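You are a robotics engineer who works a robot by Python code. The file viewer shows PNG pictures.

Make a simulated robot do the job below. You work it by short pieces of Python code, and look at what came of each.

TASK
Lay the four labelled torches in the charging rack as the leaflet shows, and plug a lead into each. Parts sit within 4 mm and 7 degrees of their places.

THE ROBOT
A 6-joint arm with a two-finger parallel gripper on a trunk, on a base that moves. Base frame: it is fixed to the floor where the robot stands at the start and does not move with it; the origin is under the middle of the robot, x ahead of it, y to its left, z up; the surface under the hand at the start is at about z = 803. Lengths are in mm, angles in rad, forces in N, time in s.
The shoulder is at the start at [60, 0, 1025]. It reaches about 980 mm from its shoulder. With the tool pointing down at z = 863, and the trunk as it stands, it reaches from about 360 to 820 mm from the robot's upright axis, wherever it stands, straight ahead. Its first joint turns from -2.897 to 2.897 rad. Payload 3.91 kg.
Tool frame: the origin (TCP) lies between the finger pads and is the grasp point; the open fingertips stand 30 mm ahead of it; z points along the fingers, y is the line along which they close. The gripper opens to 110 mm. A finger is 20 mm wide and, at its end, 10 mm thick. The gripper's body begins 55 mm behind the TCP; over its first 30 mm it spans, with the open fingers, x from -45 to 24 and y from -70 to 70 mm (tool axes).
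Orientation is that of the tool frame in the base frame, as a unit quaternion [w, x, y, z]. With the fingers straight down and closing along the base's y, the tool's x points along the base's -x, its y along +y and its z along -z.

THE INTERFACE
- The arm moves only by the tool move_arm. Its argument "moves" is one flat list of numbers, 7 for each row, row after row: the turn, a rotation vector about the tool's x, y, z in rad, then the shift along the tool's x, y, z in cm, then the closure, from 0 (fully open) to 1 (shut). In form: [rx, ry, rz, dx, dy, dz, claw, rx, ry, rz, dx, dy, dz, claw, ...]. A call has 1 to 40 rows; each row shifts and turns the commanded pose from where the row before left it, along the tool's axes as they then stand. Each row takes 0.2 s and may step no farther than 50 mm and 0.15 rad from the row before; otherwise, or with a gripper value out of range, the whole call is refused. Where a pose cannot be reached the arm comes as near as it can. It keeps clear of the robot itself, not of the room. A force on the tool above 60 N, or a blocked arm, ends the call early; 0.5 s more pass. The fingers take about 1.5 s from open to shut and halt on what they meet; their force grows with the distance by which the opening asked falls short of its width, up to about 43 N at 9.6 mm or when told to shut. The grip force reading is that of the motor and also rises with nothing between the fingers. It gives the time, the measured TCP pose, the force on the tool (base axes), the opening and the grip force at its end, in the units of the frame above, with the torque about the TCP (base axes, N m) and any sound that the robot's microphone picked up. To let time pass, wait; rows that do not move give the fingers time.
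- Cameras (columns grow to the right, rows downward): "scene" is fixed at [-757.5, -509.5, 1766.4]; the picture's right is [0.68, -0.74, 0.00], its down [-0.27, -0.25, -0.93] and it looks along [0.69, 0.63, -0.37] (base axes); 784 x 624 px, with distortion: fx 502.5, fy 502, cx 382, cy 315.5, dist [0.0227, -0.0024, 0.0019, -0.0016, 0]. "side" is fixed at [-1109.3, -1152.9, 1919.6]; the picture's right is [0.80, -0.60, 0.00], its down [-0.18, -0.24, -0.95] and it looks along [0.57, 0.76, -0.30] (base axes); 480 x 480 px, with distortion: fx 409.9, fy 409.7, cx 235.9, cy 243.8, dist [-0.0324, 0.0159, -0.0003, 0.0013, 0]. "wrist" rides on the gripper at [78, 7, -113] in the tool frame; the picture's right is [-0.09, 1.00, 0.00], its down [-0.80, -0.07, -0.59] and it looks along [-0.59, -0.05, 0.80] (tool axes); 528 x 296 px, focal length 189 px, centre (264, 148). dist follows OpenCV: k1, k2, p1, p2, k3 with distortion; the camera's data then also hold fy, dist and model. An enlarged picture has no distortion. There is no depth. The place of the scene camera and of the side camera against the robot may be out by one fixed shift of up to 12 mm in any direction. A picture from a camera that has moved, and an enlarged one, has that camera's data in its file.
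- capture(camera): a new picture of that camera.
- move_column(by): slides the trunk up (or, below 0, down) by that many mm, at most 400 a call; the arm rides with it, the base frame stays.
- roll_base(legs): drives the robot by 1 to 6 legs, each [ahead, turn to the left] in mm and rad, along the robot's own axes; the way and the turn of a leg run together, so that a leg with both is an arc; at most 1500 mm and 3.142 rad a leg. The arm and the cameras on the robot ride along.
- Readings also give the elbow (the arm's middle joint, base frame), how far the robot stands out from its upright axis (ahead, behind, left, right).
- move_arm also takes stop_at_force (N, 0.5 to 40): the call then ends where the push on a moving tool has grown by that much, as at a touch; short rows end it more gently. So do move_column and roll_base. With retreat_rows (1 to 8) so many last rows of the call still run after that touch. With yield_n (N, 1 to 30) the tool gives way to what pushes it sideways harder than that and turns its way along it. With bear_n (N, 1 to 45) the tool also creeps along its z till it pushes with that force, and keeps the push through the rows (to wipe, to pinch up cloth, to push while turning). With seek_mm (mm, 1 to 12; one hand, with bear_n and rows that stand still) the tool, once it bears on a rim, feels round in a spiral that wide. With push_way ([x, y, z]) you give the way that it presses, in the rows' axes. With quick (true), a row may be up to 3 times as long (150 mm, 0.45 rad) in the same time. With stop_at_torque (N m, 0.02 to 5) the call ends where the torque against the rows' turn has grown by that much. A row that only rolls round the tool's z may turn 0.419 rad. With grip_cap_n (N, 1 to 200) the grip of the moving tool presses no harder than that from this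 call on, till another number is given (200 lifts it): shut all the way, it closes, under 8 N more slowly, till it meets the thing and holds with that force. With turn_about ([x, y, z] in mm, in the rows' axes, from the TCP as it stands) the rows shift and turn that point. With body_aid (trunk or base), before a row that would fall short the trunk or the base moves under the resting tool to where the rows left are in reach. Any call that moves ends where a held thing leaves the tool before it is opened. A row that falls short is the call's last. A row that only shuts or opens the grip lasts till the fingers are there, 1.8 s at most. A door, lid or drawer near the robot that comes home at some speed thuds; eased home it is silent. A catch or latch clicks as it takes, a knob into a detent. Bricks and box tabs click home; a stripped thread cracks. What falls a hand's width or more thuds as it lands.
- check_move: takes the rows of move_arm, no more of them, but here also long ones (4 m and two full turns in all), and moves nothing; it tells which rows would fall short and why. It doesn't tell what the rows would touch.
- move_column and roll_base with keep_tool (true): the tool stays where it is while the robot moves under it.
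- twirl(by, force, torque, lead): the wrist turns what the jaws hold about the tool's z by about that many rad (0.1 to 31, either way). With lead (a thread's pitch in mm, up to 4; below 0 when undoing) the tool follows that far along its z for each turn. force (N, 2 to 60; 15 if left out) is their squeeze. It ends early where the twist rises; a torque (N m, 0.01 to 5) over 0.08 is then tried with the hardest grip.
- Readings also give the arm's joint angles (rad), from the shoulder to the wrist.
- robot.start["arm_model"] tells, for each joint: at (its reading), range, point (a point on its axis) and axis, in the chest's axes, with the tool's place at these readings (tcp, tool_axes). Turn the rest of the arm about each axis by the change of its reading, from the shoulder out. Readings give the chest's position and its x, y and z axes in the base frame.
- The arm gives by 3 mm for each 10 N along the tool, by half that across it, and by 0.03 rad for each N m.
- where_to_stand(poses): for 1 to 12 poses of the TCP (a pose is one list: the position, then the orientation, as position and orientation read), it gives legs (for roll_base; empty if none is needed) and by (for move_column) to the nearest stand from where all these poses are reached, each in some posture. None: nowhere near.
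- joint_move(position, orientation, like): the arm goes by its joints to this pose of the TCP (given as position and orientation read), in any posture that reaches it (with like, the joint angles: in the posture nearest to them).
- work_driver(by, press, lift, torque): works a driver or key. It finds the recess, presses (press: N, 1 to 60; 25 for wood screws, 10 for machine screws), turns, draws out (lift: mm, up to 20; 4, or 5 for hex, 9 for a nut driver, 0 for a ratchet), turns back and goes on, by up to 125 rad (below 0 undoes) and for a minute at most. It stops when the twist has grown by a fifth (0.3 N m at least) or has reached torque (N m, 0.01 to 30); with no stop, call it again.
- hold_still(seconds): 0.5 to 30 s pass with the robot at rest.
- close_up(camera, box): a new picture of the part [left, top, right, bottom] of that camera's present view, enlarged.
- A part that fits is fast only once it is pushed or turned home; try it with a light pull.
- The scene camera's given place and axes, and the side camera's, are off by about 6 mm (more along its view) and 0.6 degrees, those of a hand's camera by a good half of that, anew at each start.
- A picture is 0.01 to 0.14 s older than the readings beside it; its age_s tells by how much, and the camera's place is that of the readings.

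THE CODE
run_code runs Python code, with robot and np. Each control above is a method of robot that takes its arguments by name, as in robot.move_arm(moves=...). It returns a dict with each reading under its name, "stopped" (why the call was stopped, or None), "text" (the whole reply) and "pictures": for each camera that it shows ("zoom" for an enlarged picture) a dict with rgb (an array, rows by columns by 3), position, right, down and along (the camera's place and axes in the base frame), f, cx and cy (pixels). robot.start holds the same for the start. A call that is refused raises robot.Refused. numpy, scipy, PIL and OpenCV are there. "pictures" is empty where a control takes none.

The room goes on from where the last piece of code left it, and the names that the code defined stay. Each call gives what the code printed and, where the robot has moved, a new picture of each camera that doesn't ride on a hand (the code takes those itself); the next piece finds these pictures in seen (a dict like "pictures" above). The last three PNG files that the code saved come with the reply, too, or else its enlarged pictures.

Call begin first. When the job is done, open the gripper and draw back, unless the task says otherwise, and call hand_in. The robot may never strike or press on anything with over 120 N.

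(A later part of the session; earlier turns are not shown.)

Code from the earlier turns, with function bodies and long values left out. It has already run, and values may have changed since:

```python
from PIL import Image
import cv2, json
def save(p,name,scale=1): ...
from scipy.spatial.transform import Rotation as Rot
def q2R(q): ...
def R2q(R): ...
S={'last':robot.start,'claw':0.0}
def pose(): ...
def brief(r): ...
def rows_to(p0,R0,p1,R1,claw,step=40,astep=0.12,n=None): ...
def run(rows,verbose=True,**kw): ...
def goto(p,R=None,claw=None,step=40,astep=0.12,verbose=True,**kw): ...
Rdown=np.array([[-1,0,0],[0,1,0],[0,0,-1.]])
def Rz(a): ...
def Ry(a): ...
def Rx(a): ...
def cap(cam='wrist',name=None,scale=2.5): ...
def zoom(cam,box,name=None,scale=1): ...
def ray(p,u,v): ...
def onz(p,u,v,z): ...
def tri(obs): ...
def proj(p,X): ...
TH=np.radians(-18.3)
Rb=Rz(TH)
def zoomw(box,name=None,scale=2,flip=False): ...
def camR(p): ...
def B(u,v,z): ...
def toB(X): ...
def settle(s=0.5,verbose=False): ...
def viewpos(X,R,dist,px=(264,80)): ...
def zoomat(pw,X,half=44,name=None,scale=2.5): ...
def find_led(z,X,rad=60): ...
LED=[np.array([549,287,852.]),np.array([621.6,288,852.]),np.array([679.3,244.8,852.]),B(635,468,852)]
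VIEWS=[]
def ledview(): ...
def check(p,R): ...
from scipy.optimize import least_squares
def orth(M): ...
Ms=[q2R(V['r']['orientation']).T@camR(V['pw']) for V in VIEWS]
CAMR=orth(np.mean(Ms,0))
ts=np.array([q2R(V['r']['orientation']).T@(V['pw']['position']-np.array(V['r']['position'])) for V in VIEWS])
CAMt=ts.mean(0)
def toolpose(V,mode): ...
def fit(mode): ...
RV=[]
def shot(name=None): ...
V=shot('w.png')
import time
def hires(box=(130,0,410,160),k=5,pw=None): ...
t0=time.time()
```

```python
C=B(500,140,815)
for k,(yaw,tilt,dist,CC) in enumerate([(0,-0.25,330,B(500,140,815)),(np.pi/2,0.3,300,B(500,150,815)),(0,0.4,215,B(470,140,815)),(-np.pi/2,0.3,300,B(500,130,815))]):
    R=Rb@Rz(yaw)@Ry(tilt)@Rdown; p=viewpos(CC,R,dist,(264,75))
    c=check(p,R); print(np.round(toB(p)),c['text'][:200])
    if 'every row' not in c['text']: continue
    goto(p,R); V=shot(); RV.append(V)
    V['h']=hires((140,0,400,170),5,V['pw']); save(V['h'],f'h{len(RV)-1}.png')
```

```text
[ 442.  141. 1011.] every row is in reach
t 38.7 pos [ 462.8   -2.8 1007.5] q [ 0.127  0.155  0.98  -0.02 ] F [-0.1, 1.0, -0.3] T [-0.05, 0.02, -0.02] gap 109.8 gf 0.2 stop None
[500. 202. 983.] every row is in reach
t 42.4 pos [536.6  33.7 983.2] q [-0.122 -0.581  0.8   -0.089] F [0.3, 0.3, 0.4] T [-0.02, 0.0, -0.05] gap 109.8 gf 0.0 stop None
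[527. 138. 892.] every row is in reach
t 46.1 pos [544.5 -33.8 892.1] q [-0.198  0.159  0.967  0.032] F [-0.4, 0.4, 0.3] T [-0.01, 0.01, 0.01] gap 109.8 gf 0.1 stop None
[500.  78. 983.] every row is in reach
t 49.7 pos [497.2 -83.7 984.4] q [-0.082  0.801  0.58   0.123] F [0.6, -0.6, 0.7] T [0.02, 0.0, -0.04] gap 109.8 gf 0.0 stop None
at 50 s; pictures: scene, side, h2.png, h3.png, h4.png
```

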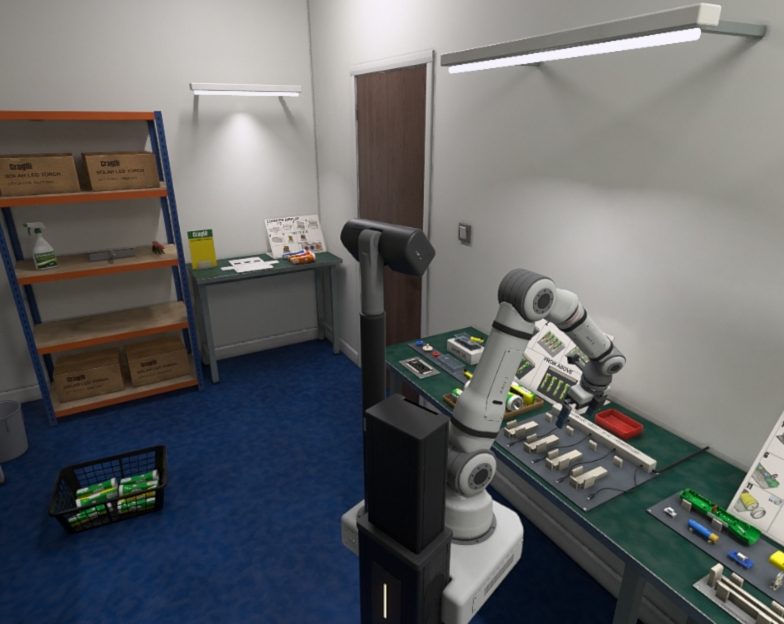

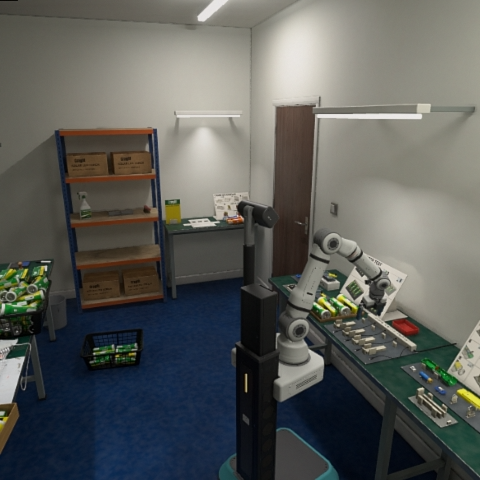

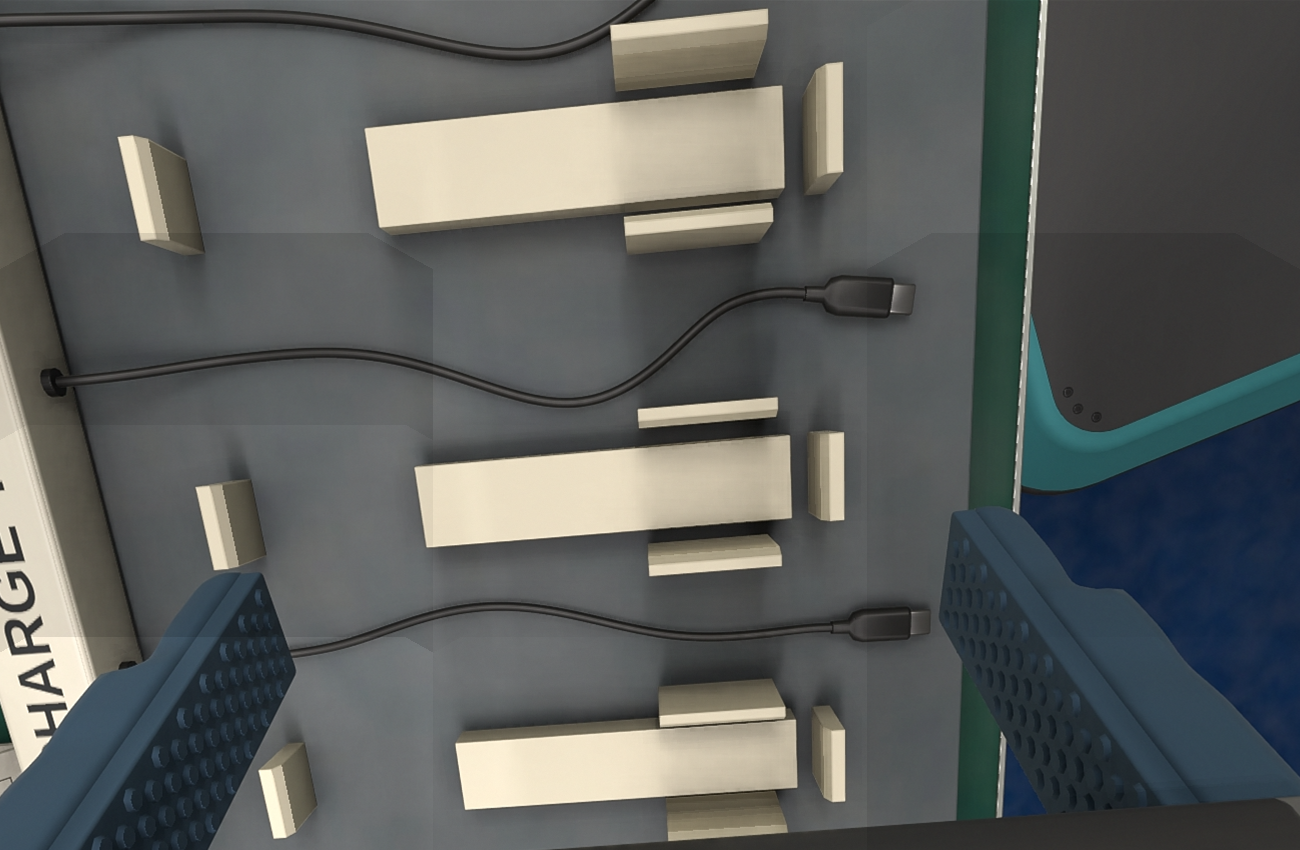

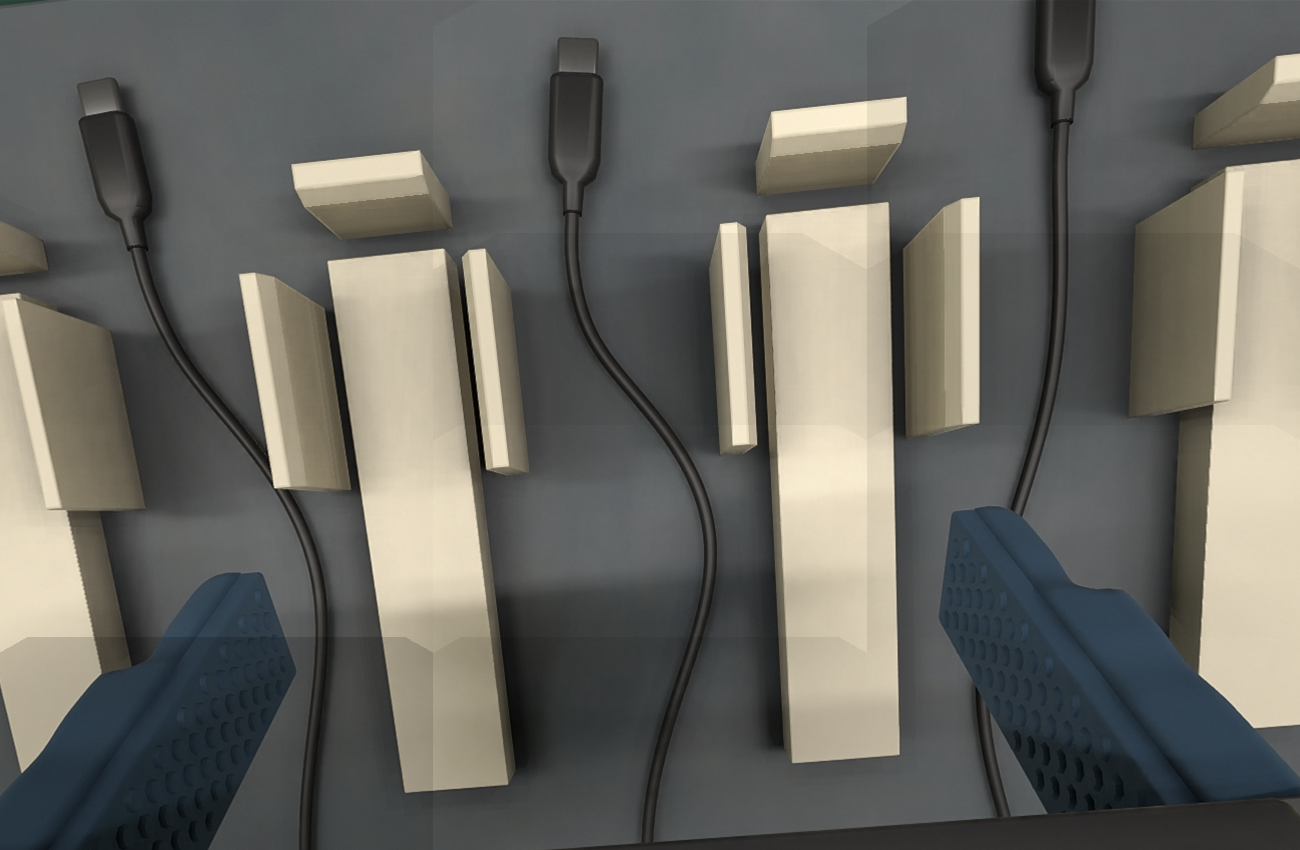

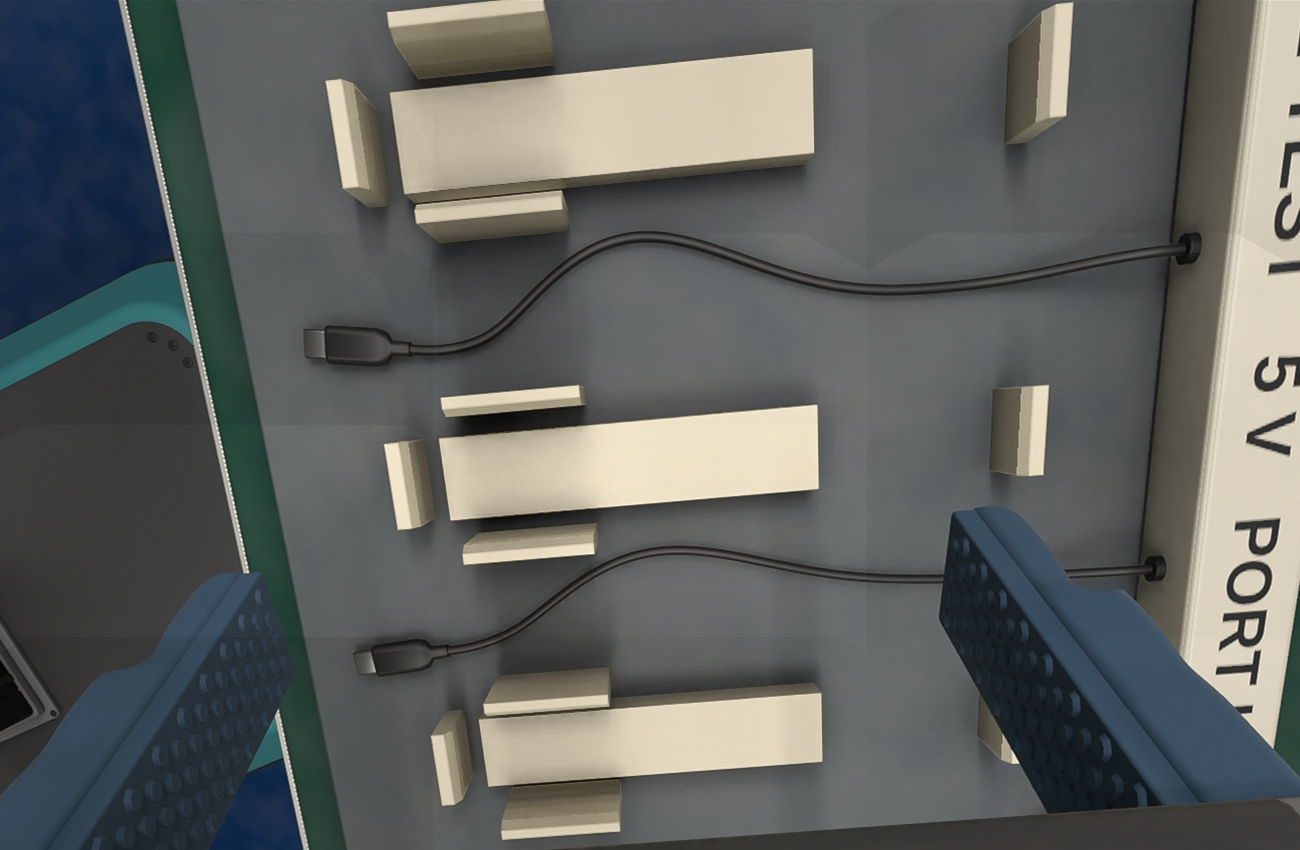

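View /workdir/runs/start0/h1.png

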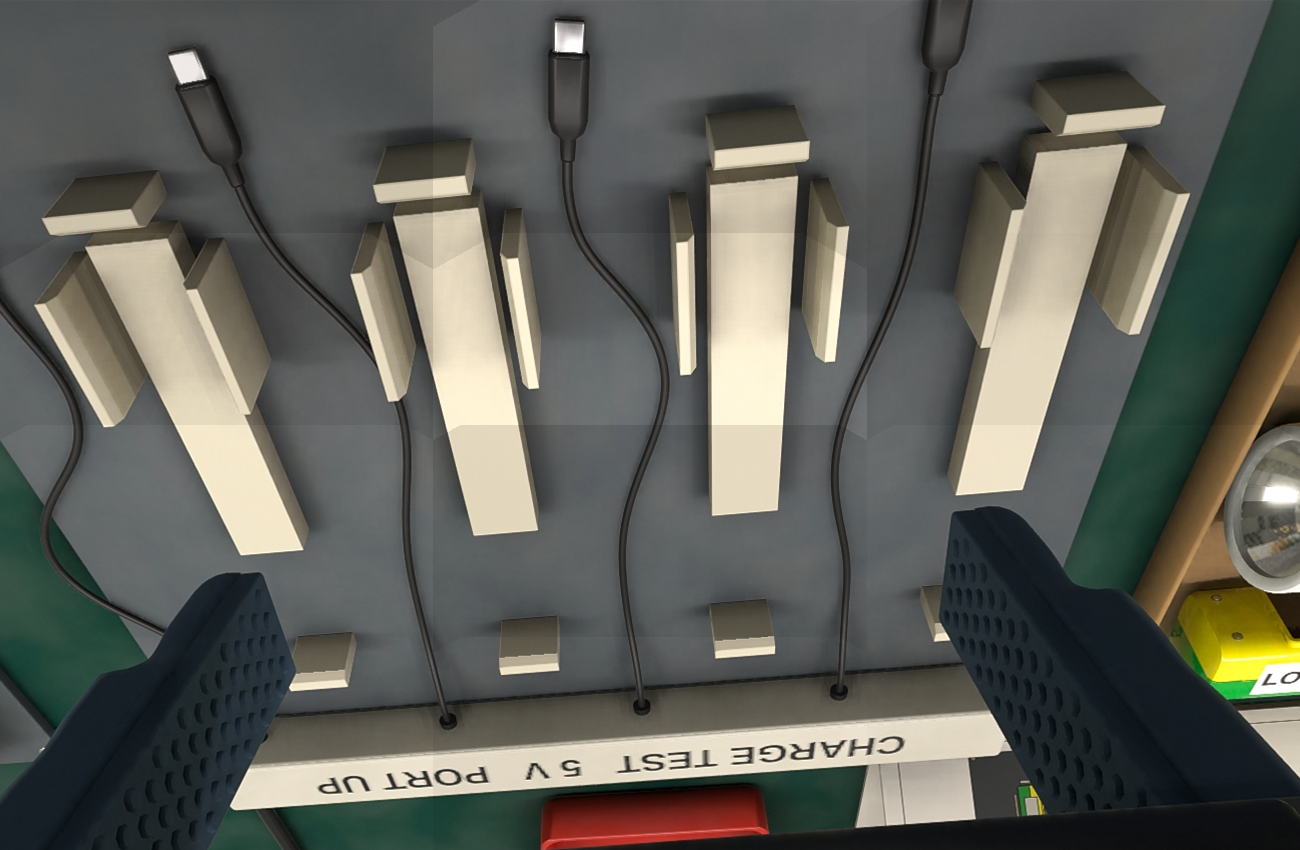

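```python
ann={0:{0:dict(nr=(258,221),nl=(324,213),fr=(318,540),fl=(379,535),tr=(234,169),tl=(303,161),hr=(336,698),hl=(396,694),gr=(208,232),gl=(342,218)),
        1:dict(nr=(505,195),nl=(573,187),fr=(541,521),fl=(603,515),tr=(494,141),tl=(566,133),hr=(555,682),hl=(615,678),gr=(466,205),gl=(603,191)),
        2:dict(nr=(758,168),nl=(827,160),fr=(769,501),fl=(832,495),tr=(761,112),tl=(835,104),hr=(779,664),hl=(841,659),gr=(731,177),gl=(873,163)),
        3:dict(nr=(1018,141),nl=(1089,133),fr=(1004,480),fl=(1068,475),tr=(1036,82),tl=(1112,74),gr=(1006,149),gl=(1151,134))},
     1:{0:dict(nr=(86,248),nl=(169,238),fr=(241,555),fl=(303,550),tr=(42,219),tl=(133,209)),
        1:dict(nr=(393,216),nl=(479,207),fr=(474,535),fl=(538,530),tr=(373,186),tl=(467,176),hr=(501,674),hl=(559,670)),
        2:dict(nr=(709,185),nl=(797,177),fr=(712,516),fl=(778,510),tr=(712,151),tl=(809,142),hr=(716,658),hl=(775,653)),
        3:dict(nr=(1037,153),nl=(1127,144),fr=(956,495),fl=(1023,490),tr=(1066,116),tl=(1165,106))},
     2:{1:dict(fr=(365,128),fl=(379,228),nr=(782,86),nl=(784,188),tr=(843,62),tl=(843,172),hr=(118,137),hl=(141,241),gr=(768,9)),
        2:dict(fr=(415,467),fl=(427,547),nr=(790,435),nl=(791,518),tr=(844,432),tl=(844,520),hr=(196,487),hl=(214,570),gl=(781,566)),
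        3:dict(fr=(456,743),fl=(465,809),nr=(795,719),nl=(797,788),tl=(845,801),hr=(259,771),hl=(274,838))},
     3:{1:dict(nr=(328,262),nl=(444,249),fr=(405,793),fl=(508,784),tr=(292,165),tl=(419,150),gr=(239,274),gl=(485,249)),
        2:dict(nr=(767,215),nl=(888,202),fr=(792,763),fl=(899,754),tr=(772,112),tl=(907,97),gr=(721,224),gl=(980,197))},
     4:{2:dict(nl=(390,93),nr=(405,194),fl=(812,48),fr=(813,153),tl=(326,81),tr=(344,189),hl=(1073,3),hr=(1066,116),gl=(387,13)),
        1:dict(nl=(439,438),nr=(451,520),fl=(817,405),fr=(818,489),tl=(384,444),tr=(398,529),hl=(1049,385),hr=(1043,475),gr=(464,564)),
        0:dict(nl=(479,719),nr=(489,786),fl=(821,693),fr=(822,761),tl=(431,737),tr=(442,805),gr=(502,839))}}
ALLV=VIEWS+RV
OBS=[]  # (view idx, key, dir in camera frame, sigma)
for vi,V in enumerate(VIEWS):
    Rc=orth(camR(V['pw']))
    for i,(z,u,v,a) in V['ob'].items(): OBS.append((vi,('led',i),Rc.T@ray(z,u+0.5,v+0.5)[1],0.0008))
for k,A in ann.items():
    V=RV[k];Rc=orth(camR(V['pw']))
    for s_,d in A.items():
        for n,(u,v) in d.items(): OBS.append((len(VIEWS)+k,(n,s_),Rc.T@ray(V['h'],u,v)[1],0.0009))
keys=sorted(set(o[1] for o in OBS)); keys=[k for k in keys if sum(o[1]==k for o in OBS)>1]; OBS=[o for o in OBS if o[1] in keys]
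h0=RV[0]['h']; Rc=orth(camR(h0))
FING=[((1,-1),(261,573)),((-1,-1),(296,670)),((1,1),(952,513)),((-1,1),(939,612))]
FING=[(s,Rc.T@ray(h0,*uv)[1]) for s,uv in FING]
P0=[toolpose(V,'avg') for V in ALLV]; P0=[(p,toolpose(V,'avg')[1]) for (p,R),V in zip(P0,ALLV)]
def init(k):
    A=np.zeros((3,3));b=np.zeros(3)
    for vi,kk,dc,sg in OBS:
        if kk==k:
            p,R=P0[vi]; d=R@CAMR@dc;o=p+R@CAMt;M=np.eye(3)-np.outer(d,d);A+=M;b+=M@o
    return np.linalg.solve(A,b)
nv=len(ALLV); vi_=np.array([o[0] for o in OBS]); ki_=np.array([keys.index(o[1]) for o in OBS]); dc_=np.array([o[2] for o in OBS]); sg_=np.array([o[3] for o in OBS])
PP=np.array([p for p,R in P0]); RR=np.array([R for p,R in P0])
def resid(x,usef=True):
    Rcam=Rot.from_rotvec(x[:3]).as_matrix()@CAMR; tc=CAMt+x[3:6]
    fw,fy,fz=x[6:9]; dv=x[9:9+6*nv].reshape(nv,6); X=x[9+6*nv:].reshape(-1,3)
    R=RR@Rot.from_rotvec(dv[:,:3]).as_matrix(); p=PP+dv[:,3:]
    Xt=np.einsum('nji,nj->ni',R[vi_],X[ki_]-p[vi_]); Xc=(Xt-tc)@Rcam
    e=(Xc/np.linalg.norm(Xc,axis=1,keepdims=True)-dc_)/sg_[:,None]
    ef=[]
    for (sx,sy),d in FING:
        c=(np.array([sx*fw,sy*fy,fz])-tc)@Rcam; ef+=list((c/np.linalg.norm(c)-d)/0.002*usef)
    return np.r_[e.ravel(),ef,(dv[:,:3]/0.001).ravel(),(dv[:,3:]/0.45).ravel(),x[:3]/0.008,x[3:6]/3,(fw-9)/2,(fy-55)/0.7,(fz-29.7)/0.7]
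x0=np.r_[np.zeros(6),9,55,30,np.zeros(6*nv),np.concatenate([init(k) for k in keys])]
for usef in [False,True]:
    s=least_squares(resid,x0,x_scale='jac',args=(usef,),loss='soft_l1',f_scale=2)
    cov=np.linalg.inv(s.jac.T@s.jac)
    print(usef,np.round(s.x[:9],4),np.round(np.sqrt(np.diag(cov))[:9],4),'rms obs',np.sqrt(np.mean(s.fun[:3*len(OBS)]**2)*1.5))
    print(np.round(s.fun[3*len(OBS):3*len(OBS)+12],1))
dv=s.x[9:9+6*nv].reshape(nv,6); print(dv.std(0))
PT={k:s.x[9+6*nv:].reshape(-1,3)[i] for i,k in enumerate(keys)}
for k in keys: print(k,np.round(toB(PT[k]),1))
```

```text
False [-5.5000e-03 -3.0000e-03  3.0000e-03 -4.3688e+00  1.2392e+00  1.8369e+00
  9.0000e+00  5.5000e+01  2.9700e+01] [1.4000e-03 1.4000e-03 3.8000e-03 5.4090e-01 3.7200e-01 1.1402e+00
 2.0000e+00 7.0000e-01 7.0000e-01] rms obs 0.35863585113046564
[ 0.  0.  0.  0. -0.  0. -0.  0.  0. -0.  0.  0.]
True [-5.60000e-03 -2.60000e-03  4.80000e-03 -4.67540e+00  1.36990e+00
  2.30590e+00  9.21570e+00  5.59932e+01  2.97137e+01] [0.0011 0.0014 0.0025 0.5153 0.3041 0.941  0.2102 0.3494 0.5246] rms obs 0.35889596995395945
[ 0.7  0.3  0.3 -0.  -0.8 -0.1 -0.  -0.2 -0.   0.2  1.2  0.1]
[2.09521644e-04 2.95226384e-04 2.07714006e-04 4.46055120e-01
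 3.13205384e-01 3.14852173e-01]
('fl', 0) [559.4  21.7 818.5]
('fl', 1) [559.8 109.8 818.5]
('fl', 2) [560.1 197.8 818.7]
('fl', 3) [560.8 285.9 818.9]
('fr', 0) [559.3  -2.2 818.4]
('fr', 1) [559.9  85.8 818.1]
('fr', 2) [560.  173.9 819. ]
('fr', 3) [560.4 262.1 818.8]
('gl', 1) [454.1 121.2 838.3]
('gl', 2) [454.4 209.2 838.3]
('gr', 0) [453.2 -12.5 837.8]
('gr', 1) [453.7  75.6 838.2]
('gr', 2) [453.4 163.9 835.1]
('hl', 1) [621.4 109.4 831.5]
('hl', 2) [621.6 197.6 831.9]
('hr', 1) [621.1  85.3 831.5]
('hr', 2) [621.3 173.6 832.2]
('led', 0) [436.7 447.9 852.1]
('led', 1) [504.9 471.2 852. ]
('led', 2) [572.1 447.8 852. ]
('led', 3) [640.3 468.  852. ]
('nl', 0) [447.5  22.2 818.2]
('nl', 1) [448.  110.4 818.3]
('nl', 2) [448.5 198.1 819. ]
('nl', 3) [448.9 286.3 819. ]
('nr', 0) [447.7  -1.6 818.6]
('nr', 1) [447.9  86.4 818.1]
('nr', 2) [448.3 174.5 818.7]
('nr', 3) [448.9 262.5 818.7]
('tl', 0) [434.4  22.2 831.8]
('tl', 1) [434.9 110.5 832.3]
('tl', 2) [435.4 198.5 832.4]
('tl', 3) [435.8 286.4 832.7]
('tr', 0) [434.3  -1.5 832.3]
('tr', 1) [434.9  86.6 832.3]
('tr', 2) [435.2 174.4 832.2]
('tr', 3) [435.7 262.3 832.7]
at 50 s; pictures: none, as the robot has not moved
```

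```python
CR=Rot.from_rotvec(s.x[:3]).as_matrix()@CAMR; CT=CAMt+s.x[3:6]; print(CT)
for i,V in enumerate(ALLV): V['tp']=(PP[i]+dv[i,3:],RR[i]@Rot.from_rotvec(dv[i,:3]).as_matrix())
TH=TH-0.0048; Rb=Rz(TH)
def tp(V): return V.get('tp') or toolpose(V,'avg')
def fix(V,pic=None,tool=False):
    if pic is None: pic=V['pw']
    p,R=(np.zeros(3),np.eye(3)) if tool else tp(V)
    M=R@CR@orth(camR(V['pw'])).T@orth(camR(pic))
    q=dict(pic); q.update(position=p+R@CT,right=M[:,0],down=M[:,1],along=M[:,2]); return q
for k in keys:
    if k[0] in('nl','nr','fl','fr','led','tl','hl'): print(k,np.round(toB(PT[k]),1),end='; ')
goto(B(500,300,1030),Rb@Rz(-0.6)@Rdown)
TV=[]
for yaw,tilt,dist,CC in [(0,0.3,230,B(490,458,852)),(0,0.3,230,B(590,458,852))]:
    R=Rb@Rz(yaw)@Ry(tilt)@Rdown; p=viewpos(CC,R,dist,(264,70))
    c=check(p,R); print(np.round(toB(p)),c['text'][:200])
    goto(p,R); V=shot(); TV.append(V)
    V['h']=hires((140,0,400,170),5,V['pw']); save(V['h'],f'h{len(TV)-1}.png')
```

```text
[  74.10251711    8.25407534 -111.63816866]
('fl', 0) [559.3  24.3 818.5]; ('fl', 1) [559.3 112.5 818.5]; ('fl', 2) [559.1 200.5 818.7]; ('fl', 3) [559.4 288.6 818.9]; ('fr', 0) [5.593e+02 5.000e-01 8.184e+02]; ('fr', 1) [559.5  88.5 818.1]; ('fr', 2) [559.2 176.6 819. ]; ('fr', 3) [559.2 264.8 818.8]; ('hl', 1) [620.9 112.4 831.5]; ('hl', 2) [620.6 200.6 831.9]; ('led', 0) [434.5 450.  852.1]; ('led', 1) [502.6 473.6 852. ]; ('led', 2) [569.9 450.5 852. ]; ('led', 3) [638.  471.1 852. ]; ('nl', 0) [447.4  24.4 818.2]; ('nl', 1) [447.4 112.5 818.3]; ('nl', 2) [447.5 200.3 819. ]; ('nl', 3) [447.5 288.5 819. ]; ('nr', 0) [4.477e+02 6.000e-01 8.186e+02]; ('nr', 1) [447.5  88.6 818.1]; ('nr', 2) [447.5 176.6 818.7]; ('nr', 3) [447.6 264.7 818.7]; ('tl', 0) [434.3  24.3 831.8]; ('tl', 1) [434.4 112.6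 832.3]; ('tl', 2) [434.5 200.5 832.4]; ('tl', 3) [434.4 288.5 832.7]; t 52.6 pos [ 572.2  123.  1030.5] q [-0.002  0.446  0.895  0.001] F [-0.1, 0.6, 0.3] T [-0.04, 0.01, 0.0] gap 109.8 gf 0.1 stop None
[545. 456. 949.] every row is in reach
t 54.3 pos [662.6 261.6 949.2] q [-0.149  0.16   0.976  0.024] F [-0.2, -1.1, 0.2] T [-0.03, -0.03, -0.01] gap 109.8 gf 0.1 stop None
[645. 456. 949.] would fall short: row 3 (row 3: the arm is stretched; short by 20.0 mm and 0.0 rad; no clear posture reaches the last pose from here; it does with the base 100.0 mm ahead and 0.0 to the left; it does 
t 55.8 pos [737.2 231.8 948.7] q [-0.146  0.157  0.977  0.022] F [-0.3, 0.5, -0.3] T [-0.01, -0.01, -0.02] gap 109.8 gf 0.1 stop None
at 56 s; pictures: scene, side, h0.png, h1.png
```

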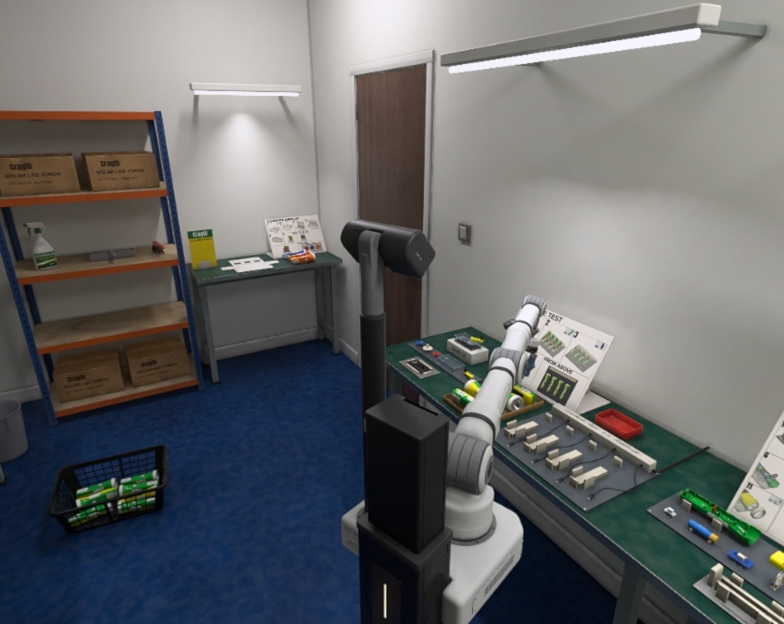

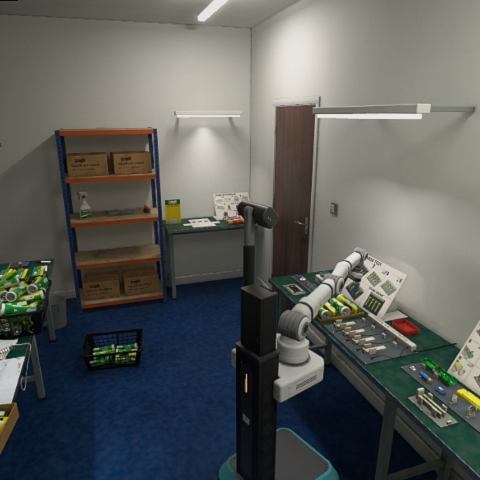

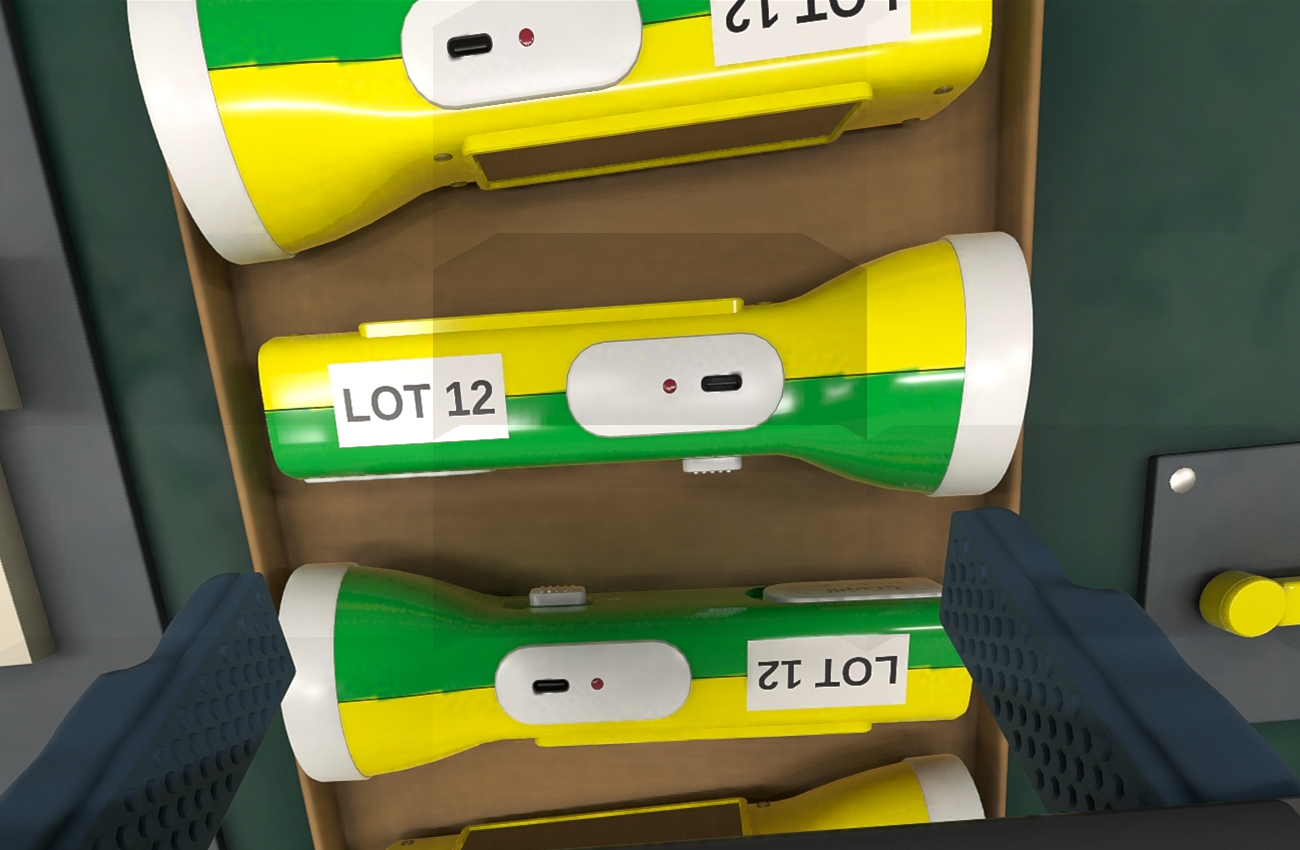

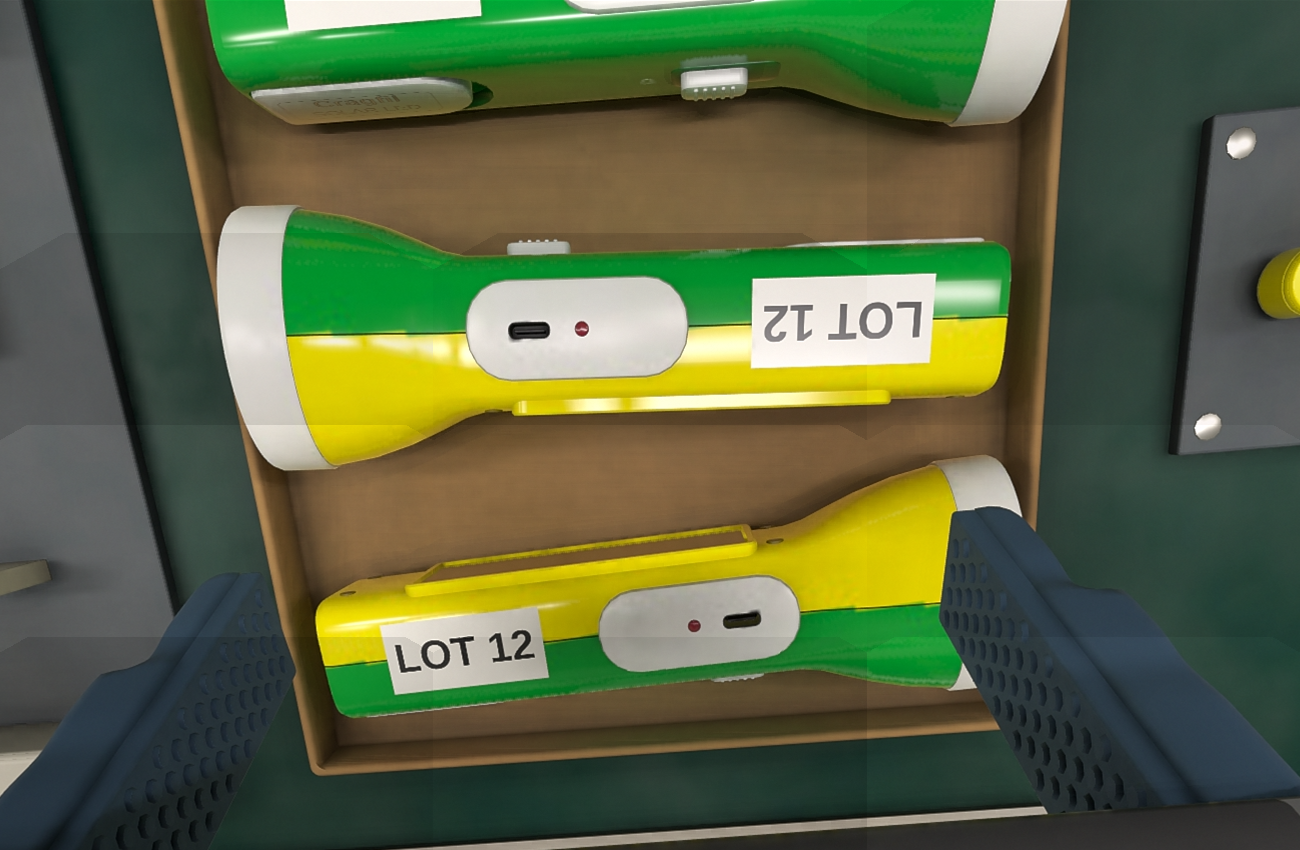

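```python
np.set_printoptions(suppress=True,linewidth=160)
a=fix(TV[0],TV[0]['h']); b=fix(TV[1],TV[1]['h'])
for n,pa,pb in [('lab1',(747,641),(752,279)),('lab2',(910,634),(936,274)),('lab3',(906,703),(930,361)),('lab4',(748,710),(752,368)),('led',(597.5,684),(582,328)),('port',(550.5,686),(529,330)),('ring',(340,702),(288,336)),('pl',(495,686),(467,332)),('pr',(691,678),(688,326)),('sw1',(531,589),(507,243)),('sw2',(585,588),(569,241)),('sol1',(537,745),(516,414)),('sol2',(871,730),(890,402))]:
    X,e=tri([(a,*pa),(b,*pb)]); print(n,np.round(toB(X),1),e)
print('tail',toB(onz(b,1010,317,843)),'head',toB(onz(b,218,290,846)),'head sides',toB(onz(b,270,206,834)),toB(onz(b,300,470,834)))
print('body sides',toB(onz(b,700,251,838)),toB(onz(b,930,397,836)),toB(onz(b,900,239,834)))
print('T1 led',toB(onz(a,669.5,386,852)),'lab',[np.round(toB(onz(a,*p,848)),1) for p in [(328,365),(501,353),(509,437),(339,447)]])
print('T3 led',toB(onz(b,694,626,852)),'lab',[np.round(toB(onz(b,*p,848)),1) for p in [(381,626),(540,607),(549,677),(395,695)]])
print('T0 led',toB(onz(a,526.5,37,852)),'port',toB(onz(a,469.5,45,852)),toB(onz(a,717,66,849)),toB(onz(a,910,41,847)),'seam',toB(onz(a,990,-10,846)))
```

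```text
lab1 [563.1 488.9 852.1] [0.3, 0.3]
lab2 [565.3 528.7 850. ] [0.18, 0.18]
lab3 [582.8 527.6 850.6] [0.18, 0.18]
lab4 [580.8 488.3 851.6] [0.27, 0.27]
led [569.7 451.7 855.4] [0.3, 0.3]
port [569.2 440.2 855.6] [0.33, 0.33]
ring [566.5 390.4 863.4] [0.24, 0.24]
pl [568.3 426.5 854.4] [0.41, 0.41]
pr [571.1 474.6 852.2] [0.29, 0.29]
sw1 [548.7 435.3 833.9] [0.05, 0.05]
sw2 [549.7 449.5 834.4] [0.2, 0.2]
sol1 [585.9 434.4 850.3] [0.52, 0.52]
sol2 [590.7 519.9 846.5] [0.24, 0.24]
tail [574.94450941 547.53040025 843.        ] head [554.19596035 370.86667905 846.        ] head sides [536.4095688  382.01247129 834.        ] [594.510656   377.26848382 834.        ]
body sides [554.85689383 479.25937763 838.        ] [590.55759672 532.11866166 836.        ] [555.91039583 525.079408   834.        ]
T1 led [503.19140882 474.22011685 852.        ] lab [array([491.3, 397.3, 848. ]), array([492.6, 437. , 848. ]), array([510.7, 436.4, 848. ]), array([509.2, 396.4, 848. ])]
T3 led [637.84987094 472.30886177 852.        ] lab [array([632.6, 395. , 848. ]), array([631. , 435.1, 848. ]), array([648.9, 435.3, 848. ]), array([650.6, 395.6, 848. ])]
T0 led [434.85770893 450.59476249 852.        ] port [435.05210107 438.94153536 852.        ] [442.76177571 488.69067725 849.        ] [441.78783567 528.37512858 847.        ] seam [434.38678479 544.59227101 846.        ]
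at 56 s; pictures: none, as the robot has not moved
```

```python
h3=fix(RV[3],RV[3]['h']); h2=fix(RV[2],RV[2]['h']); h4=fix(RV[4],RV[4]['h']); h1=fix(RV[1],RV[1]['h']); h0=fix(RV[0],RV[0]['h'])
ZP=806.6
def pb(h,u,v,z): return np.round(toB(onz(h,u,v,z)),1)
print('slot2 left guide inner base',pb(h3,904,250,ZP),pb(h3,906,436,ZP),'top in',pb(h3,961,198,838.3),pb(h3,962,424,838.3),'top out',pb(h3,980,197,838.3))
print('slot1 right guide inner base',pb(h3,324,310,ZP),pb(h3,349,489,ZP),'top in',pb(h3,254,273,838.3),'out',pb(h3,239,274,838.3))
print('slot1 left guide outer base',pb(h3,528,471,ZP))
print('tail stop inner base',pb(h3,341,239,ZP),pb(h3,452,226,ZP),'top in',pb(h3,297,186,832.3) )
print('h2 guide base',pb(h2,615,91,ZP),pb(h2,754,77,ZP),'head stop inner base',pb(h2,185,160,ZP),pb(h2,203,253,ZP),'tail',pb(h2,806,194,ZP))
print('h4 guide base',pb(h4,419,79,ZP),pb(h4,553,66,ZP),'head stop inner base',pb(h4,1009,42,ZP),pb(h4,1005,144,ZP),'tail',pb(h4,386,206,ZP))
print(tri([(h3,452,226),(h2,806,194)]), tri([(h4,1005,144),(h2,248,480)]))
# plugs
for n,o in dict(p1tip=[(h0,366.5,82),(h1,183,50),(h3,97,80),(h4,356,664)],p1sh=[(h0,371,104),(h1,191,84),(h3,103,113),(h4,372,661)],p1end=[(h0,387,184),(h1,238,184),(h3,137,248),(h4,448,651)],p2tip=[(h0,650,59),(h1,569,19),(h3,578,38),(h4,304,344),(h2,914,299)],p2sh=[(h0,649,81),(h1,569,54),(h3,577,73),(h4,326,344),(h2,892,298)],p2end=[(h0,645,163),(h1,568,161),(h3,572,214),(h4,411,349),(h2,805,294)]).items():
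    X,e=tri(o); print(n,np.round(toB(X),1),e)
print('plug width',pb(h3,549,110,810.5),pb(h3,603,110,810.5),'metal',pb(h3,558,55,810),pb(h3,598,55,810))
print('grommets',[np.round(toB(tri(o)[0]),1) for o in [[(h0,492,773),(h1,448,721),(h4,1156,569)],[(h0,701,757),(h1,642,707),(h4,1189,247),(h2,53,382)]]])
```

```text
slot2 left guide inner base [453.6 206.4 806.6] [490.8 206.2 806.6] top in [453.2 208.1 838.3] [491.3 208.2 838.3] top out [453.4 211.4 838.3]
slot1 right guide inner base [453.8  82.8 806.6] [491.2  82.5 806.6] top in [453.5  80.6 838.3] out [453.4  77.8 838.3]
slot1 left guide outer base [490.8 123.1 806.6]
tail stop inner base [440.3  88.6 806.6] [440.1 112.5 806.6] top in [438.1  89.  832.3]
h2 guide base [491.5  82.7 806.6] [453.3  82.8 806.6] head stop inner base [614.7  88.6 806.6] [615.  112.4 806.6] tail [439.7 112.3 806.6]
h4 guide base [453.6 206.4 806.6] [490.8 206.1 806.6] head stop inner base [614.5 200.7 806.6] [614.7 176.7 806.6] tail [439.4 176.6 806.6]
(array([451.95243789, -33.87359425, 803.59640968]), [0.13, 0.13]) (array([638.84055388, -28.38587128, 807.7508164 ]), [0.36, 0.36])
p1tip [407.2  44.1 809.2] [0.17, 0.24, 0.06, 0.31]
p1sh [413.9  44.8 811.5] [0.42, 0.71, 0.32, 0.39]
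p1end [438.6  46.  809.4] [0.2, 0.02, 0.13, 0.14]
p2tip [409.5 142.4 809.2] [0.13, 0.07, 0.02, 0.08, 0.13]
p2sh [416.3 141.6 810.9] [0.05, 0.02, 0.11, 0.16, 0.1]
p2end [441.  138.2 810.1] [0.43, 0.05, 0.24, 0.25, 0.13]
plug width [422.  135.4 810.5] [423.1 146.2 810.5] metal [412.3 138.1 810. ] [413.1 146.1 810. ]
grommets [array([661.7,  56. , 819.4]), array([661. , 144.5, 820.5])]
at 56 s; pictures: none, as the robot has not moved
```

```python
def meas(name=None):
    V=shot(name); S['V']=V; S['tp']=tp(V); return V
def pose():
    r=S['last']
    if S.get('V') is not None and S['V']['r'] is r: return S['tp']
    return np.array(r['position'],float), q2R(r['orientation'])
def gotoP(p,R,claw=None,tol=0.8,n=2,**kw):
    goto(p,R,claw,verbose=False,**kw)
    for i in range(n+1):
        V=meas(); p1,R1=pose(); e=np.array(p)-p1; er=Rot.from_matrix(R1.T@R).as_rotvec()
        if S['last']['stopped'] or (np.linalg.norm(e)<tol and np.linalg.norm(er)<0.004) or i==n: break
        goto(p,R,verbose=False)
    print('at',np.round(toB(p1),1),'err',np.round(toB(e),1),np.round(er,4),'F',S['last']['ft_force'],'gap',S['last']['finger_gap'],'j',S['last']['joint angles'])
    return V
def ortho(pic,O,ex,ey,xr,yr,res=0.1):
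    xs=np.arange(xr[0],xr[1],res); ys=np.arange(yr[0],yr[1],res)
    X=np.array(O)[None,None]+xs[None,:,None]*np.array(ex)+ys[:,None,None]*np.array(ey)
    uv=proj(pic,X).astype(np.float32)-0.5
    return cv2.remap(pic['rgb'].astype(np.uint8),uv[...,0],uv[...,1],cv2.INTER_CUBIC),xs,ys
def claw_for(gap): return 1-gap/110.
PITCH=np.radians(2.3)
TOR={0:(B(434.5,450.0,852),-np.pi/2+0.02),1:(B(502.6,473.6,852),np.pi/2-0.035),2:(B(569.9,450.5,852),-np.pi/2-0.045),3:(B(638,471.1,852),np.pi/2+0.035)}
def grasp_pose(led,yaw):
    R=Rb@Rz(yaw)@Ry(-PITCH)@Rdown
    return led+R@np.array([18,0,4.0]),R
goto(B(520,455,1000),Rb@Rdown)
g,R=grasp_pose(*TOR[0]); print(toB(g))
V=gotoP(g+[0,0,55],R,claw_for(56))
V['h']=hires((190,0,330,170),5,V['pw']); save(V['h'],'h.png')
```

```text
t 58.1 pos [ 635.   265.4 1000.5] q [0.002 0.163 0.987 0.   ] F [-0.2, -0.6, -1.2] T [0.02, 0.01, -0.01] gap 109.8 gf 0.1 stop None
[434.14352433 467.82140707 847.28085015]
at [433.8 467.8 902.6] err [ 0.4  0.  -0.3] [ 0.0013 -0.0021 -0.0004] F [-0.4, 0.5, 0.5] gap 55.6 j [-0.557, 0.679, 0.0, 1.571, -0.033, 0.92, 2.452]
at 64 s; pictures: scene, side, h.png
```

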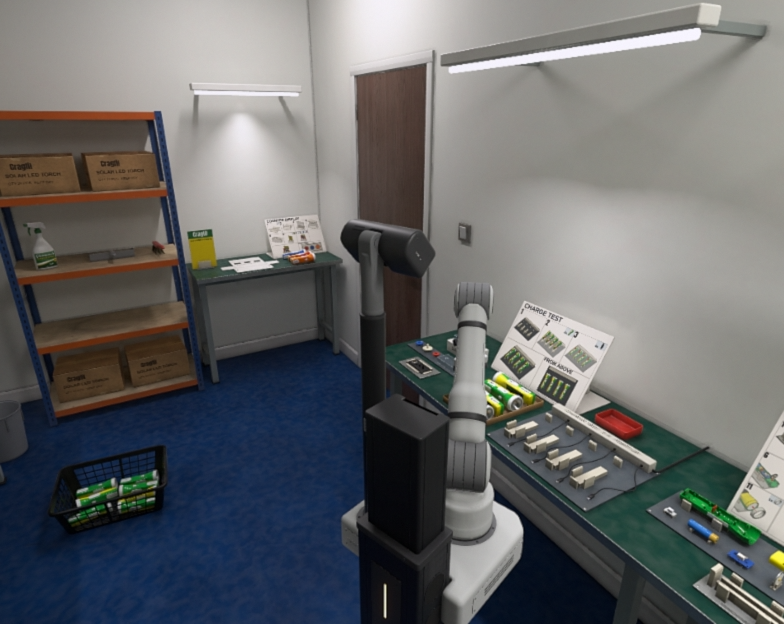

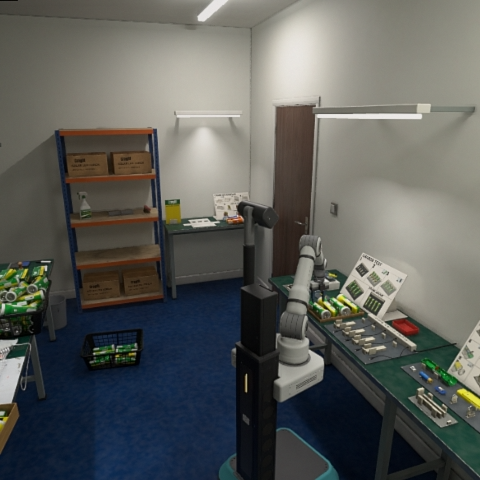

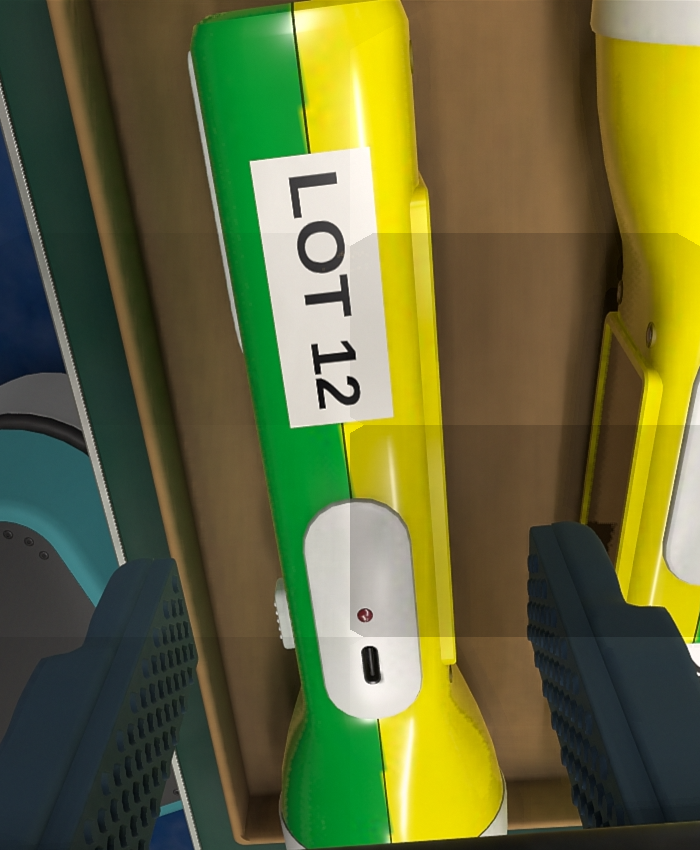

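```python
def torch_meas(V,zt,show=None):
    # zt: tool z of LED top. returns LED xy, label centre, yaw in tool frame
    h=fix(V,V['h'],tool=True)
    im,xs,ys=ortho(h,[0,0,zt],[1,0,0],[0,1,0],(-45,90),(-28,28),0.1)
    f=im.astype(float);R,G,Bc=f[...,0],f[...,1],f[...,2]
    m=((R>G*1.45)&(R>Bc*1.25)&(R>50)&(Bc>G*0.9)).astype(np.uint8); m=cv2.morphologyEx(m,cv2.MORPH_CLOSE,np.ones((5,5),np.uint8))
    cs,_=cv2.findContours(m,cv2.RETR_EXTERNAL,cv2.CHAIN_APPROX_NONE); c=max(cs,key=lambda c:cv2.contourArea(cv2.convexHull(c))); M=cv2.moments(cv2.convexHull(c))
    led=np.array([xs[0]+0.1*M['m10']/M['m00'],ys[0]+0.1*M['m01']/M['m00']])
    im2,xs2,ys2=ortho(h,[0,0,zt+1.5],[1,0,0],[0,1,0],(-45,90),(-28,28),0.1)
    f=im2.astype(float); mn=f.min(2); mx=f.max(2)
    m=((mn>0.82*mx)&(mn>110)).astype(np.uint8); m[:,:int((led[0]+30+45)*10)]=0
    m=cv2.morphologyEx(m,cv2.MORPH_OPEN,np.ones((7,7),np.uint8))
    cs,_=cv2.findContours(m,cv2.RETR_EXTERNAL,cv2.CHAIN_APPROX_NONE); c=max(cs,key=cv2.contourArea)
    (cx,cy),(w_,h_),an=cv2.minAreaRect(c); lab=np.array([xs[0]+0.1*cx,ys[0]+0.1*cy])
    yaw=np.arctan2(lab[1]-led[1],lab[0]-led[0])
    print('LED',np.round(led,2),'label',np.round(lab,2),'size',round(w_/10,2),round(h_/10,2),round(an,2),'dist',round(np.linalg.norm(lab-led),2),'yaw',round(yaw,4))
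    if show:
        im=im2.copy()
        for x in range(-40,90,10): cv2.line(im,((x+45)*10,0),((x+45)*10,20),(255,0,0),1); cv2.putText(im,str(x),((x+45)*10-10,35),0,0.5,(255,255,255),1)
        for y in range(-20,30,10): cv2.line(im,(0,(y+28)*10),(1350,(y+28)*10),(255,0,0),1)
        cv2.polylines(im,[cv2.boxPoints(((cx,cy),(w_,h_),an)).astype(np.int32)],True,(0,0,255),1)
        Image.fromarray(im).save(show)
    return led,lab,yaw
p,R=pose(); lt=R.T@(TOR[0][0]-p); print('expected',lt)
led,lab,yaw=torch_meas(V,lt[2],'o.png')
```

```text
expected [-15.85221527   0.29543745  51.23823236]
LED [-16.01  -0.1 ] label [41.41 -0.79] size 17.84 40.02 89.4 dist 57.42 yaw -0.012
at 64 s; pictures: o.png
```

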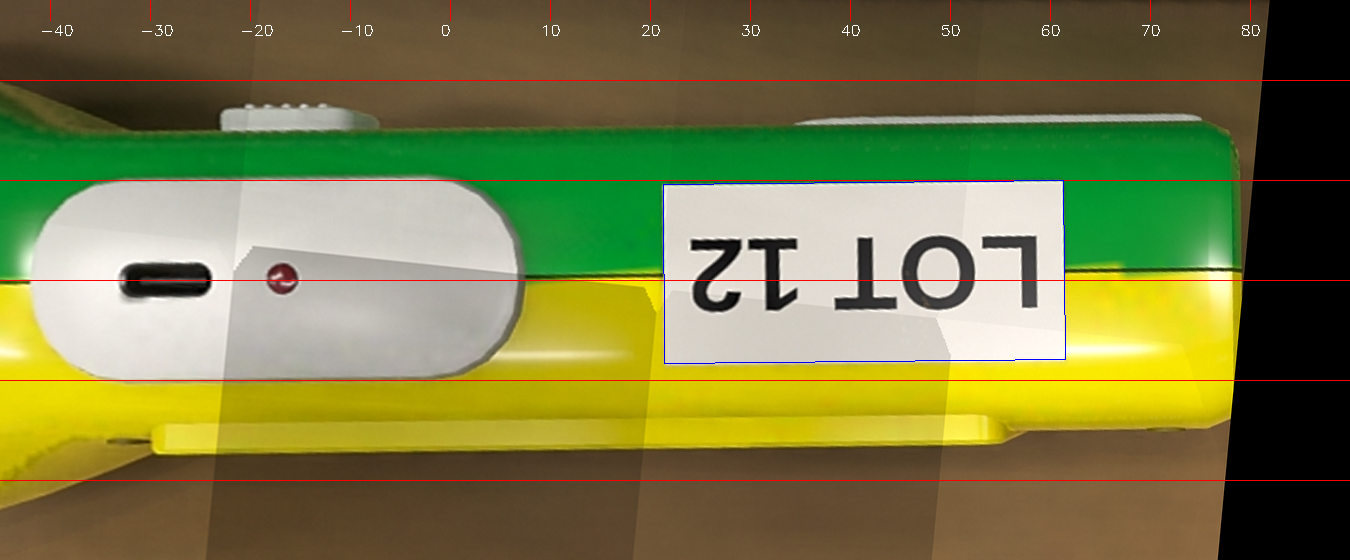

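```python
def grip(claw,n=1,**kw):
    S['claw']=claw
    return run([[0,0,0,0,0,0,claw]]*n,**kw)
def descend_grip(led,yaw,zt):
    p,R=pose()
    R2=R@Rz(yaw); g=p+R@np.array([led[0],led[1],zt])+R2@np.array([18,0.4,4.0])
    r=goto(g,R2,step=20,stop_at_force=8)
    if r['stopped']: return r
    V=meas(); print('err',np.round(R2.T@(g-pose()[0]),1))
    r=grip(1.0,2,grip_cap_n=30); print(r['text'])
    return r
r=descend_grip(led,yaw,lt[2])
V=meas('w.png')
```

```text
t 66.3 pos [561.6 305.5 847.4] q [ 0.011  0.803  0.595 -0.015] F [-0.7, 0.0, 0.7] T [0.02, 0.01, -0.02] gap 55.6 gf 0.0 stop None
err [-0.9 -0.3 -0.2]
t 68.7 pos [561.9 305.1 847.9] q [ 0.01   0.804  0.594 -0.016] F [0.5, -0.3, 0.9] T [-0.03, -0.02, 0.04] gap 33.8 gf 25.7 stop None
t: 68.7
position: [561.9, 305.1, 847.9]
orientation: [0.01, 0.804, 0.594, -0.016]
ft_force: [0.5, -0.3, 0.9]
mean force: [0.01, 0.38, 0.68]
ft_torque: [-0.03, -0.02, 0.04]
finger_gap: 33.8
grip_force: 25.7
joint angles: [-0.555, 0.763, 0.0, 1.59, -0.031, 0.82, 2.442]
elbow: [316.3, 161.5, 1283.2]
joints allow a turn about the tool's z of: [0.524, -5.411]
trunk travel left (down, up): [-450.0, 160.0]
robot x, y, heading: [2.3, -1.7, -0.004]
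stands out: [624.0, 260.0, 409.0, 263.0]
chest position: [-0.4, -0.8, 1023.7]
chest axes: [[1.0, 0.0, -0.0001], [0.0, 1.0, 0.0], [0.0001, 0.0, 1.0]]
at 69 s; pictures: scene, side, w.png
```

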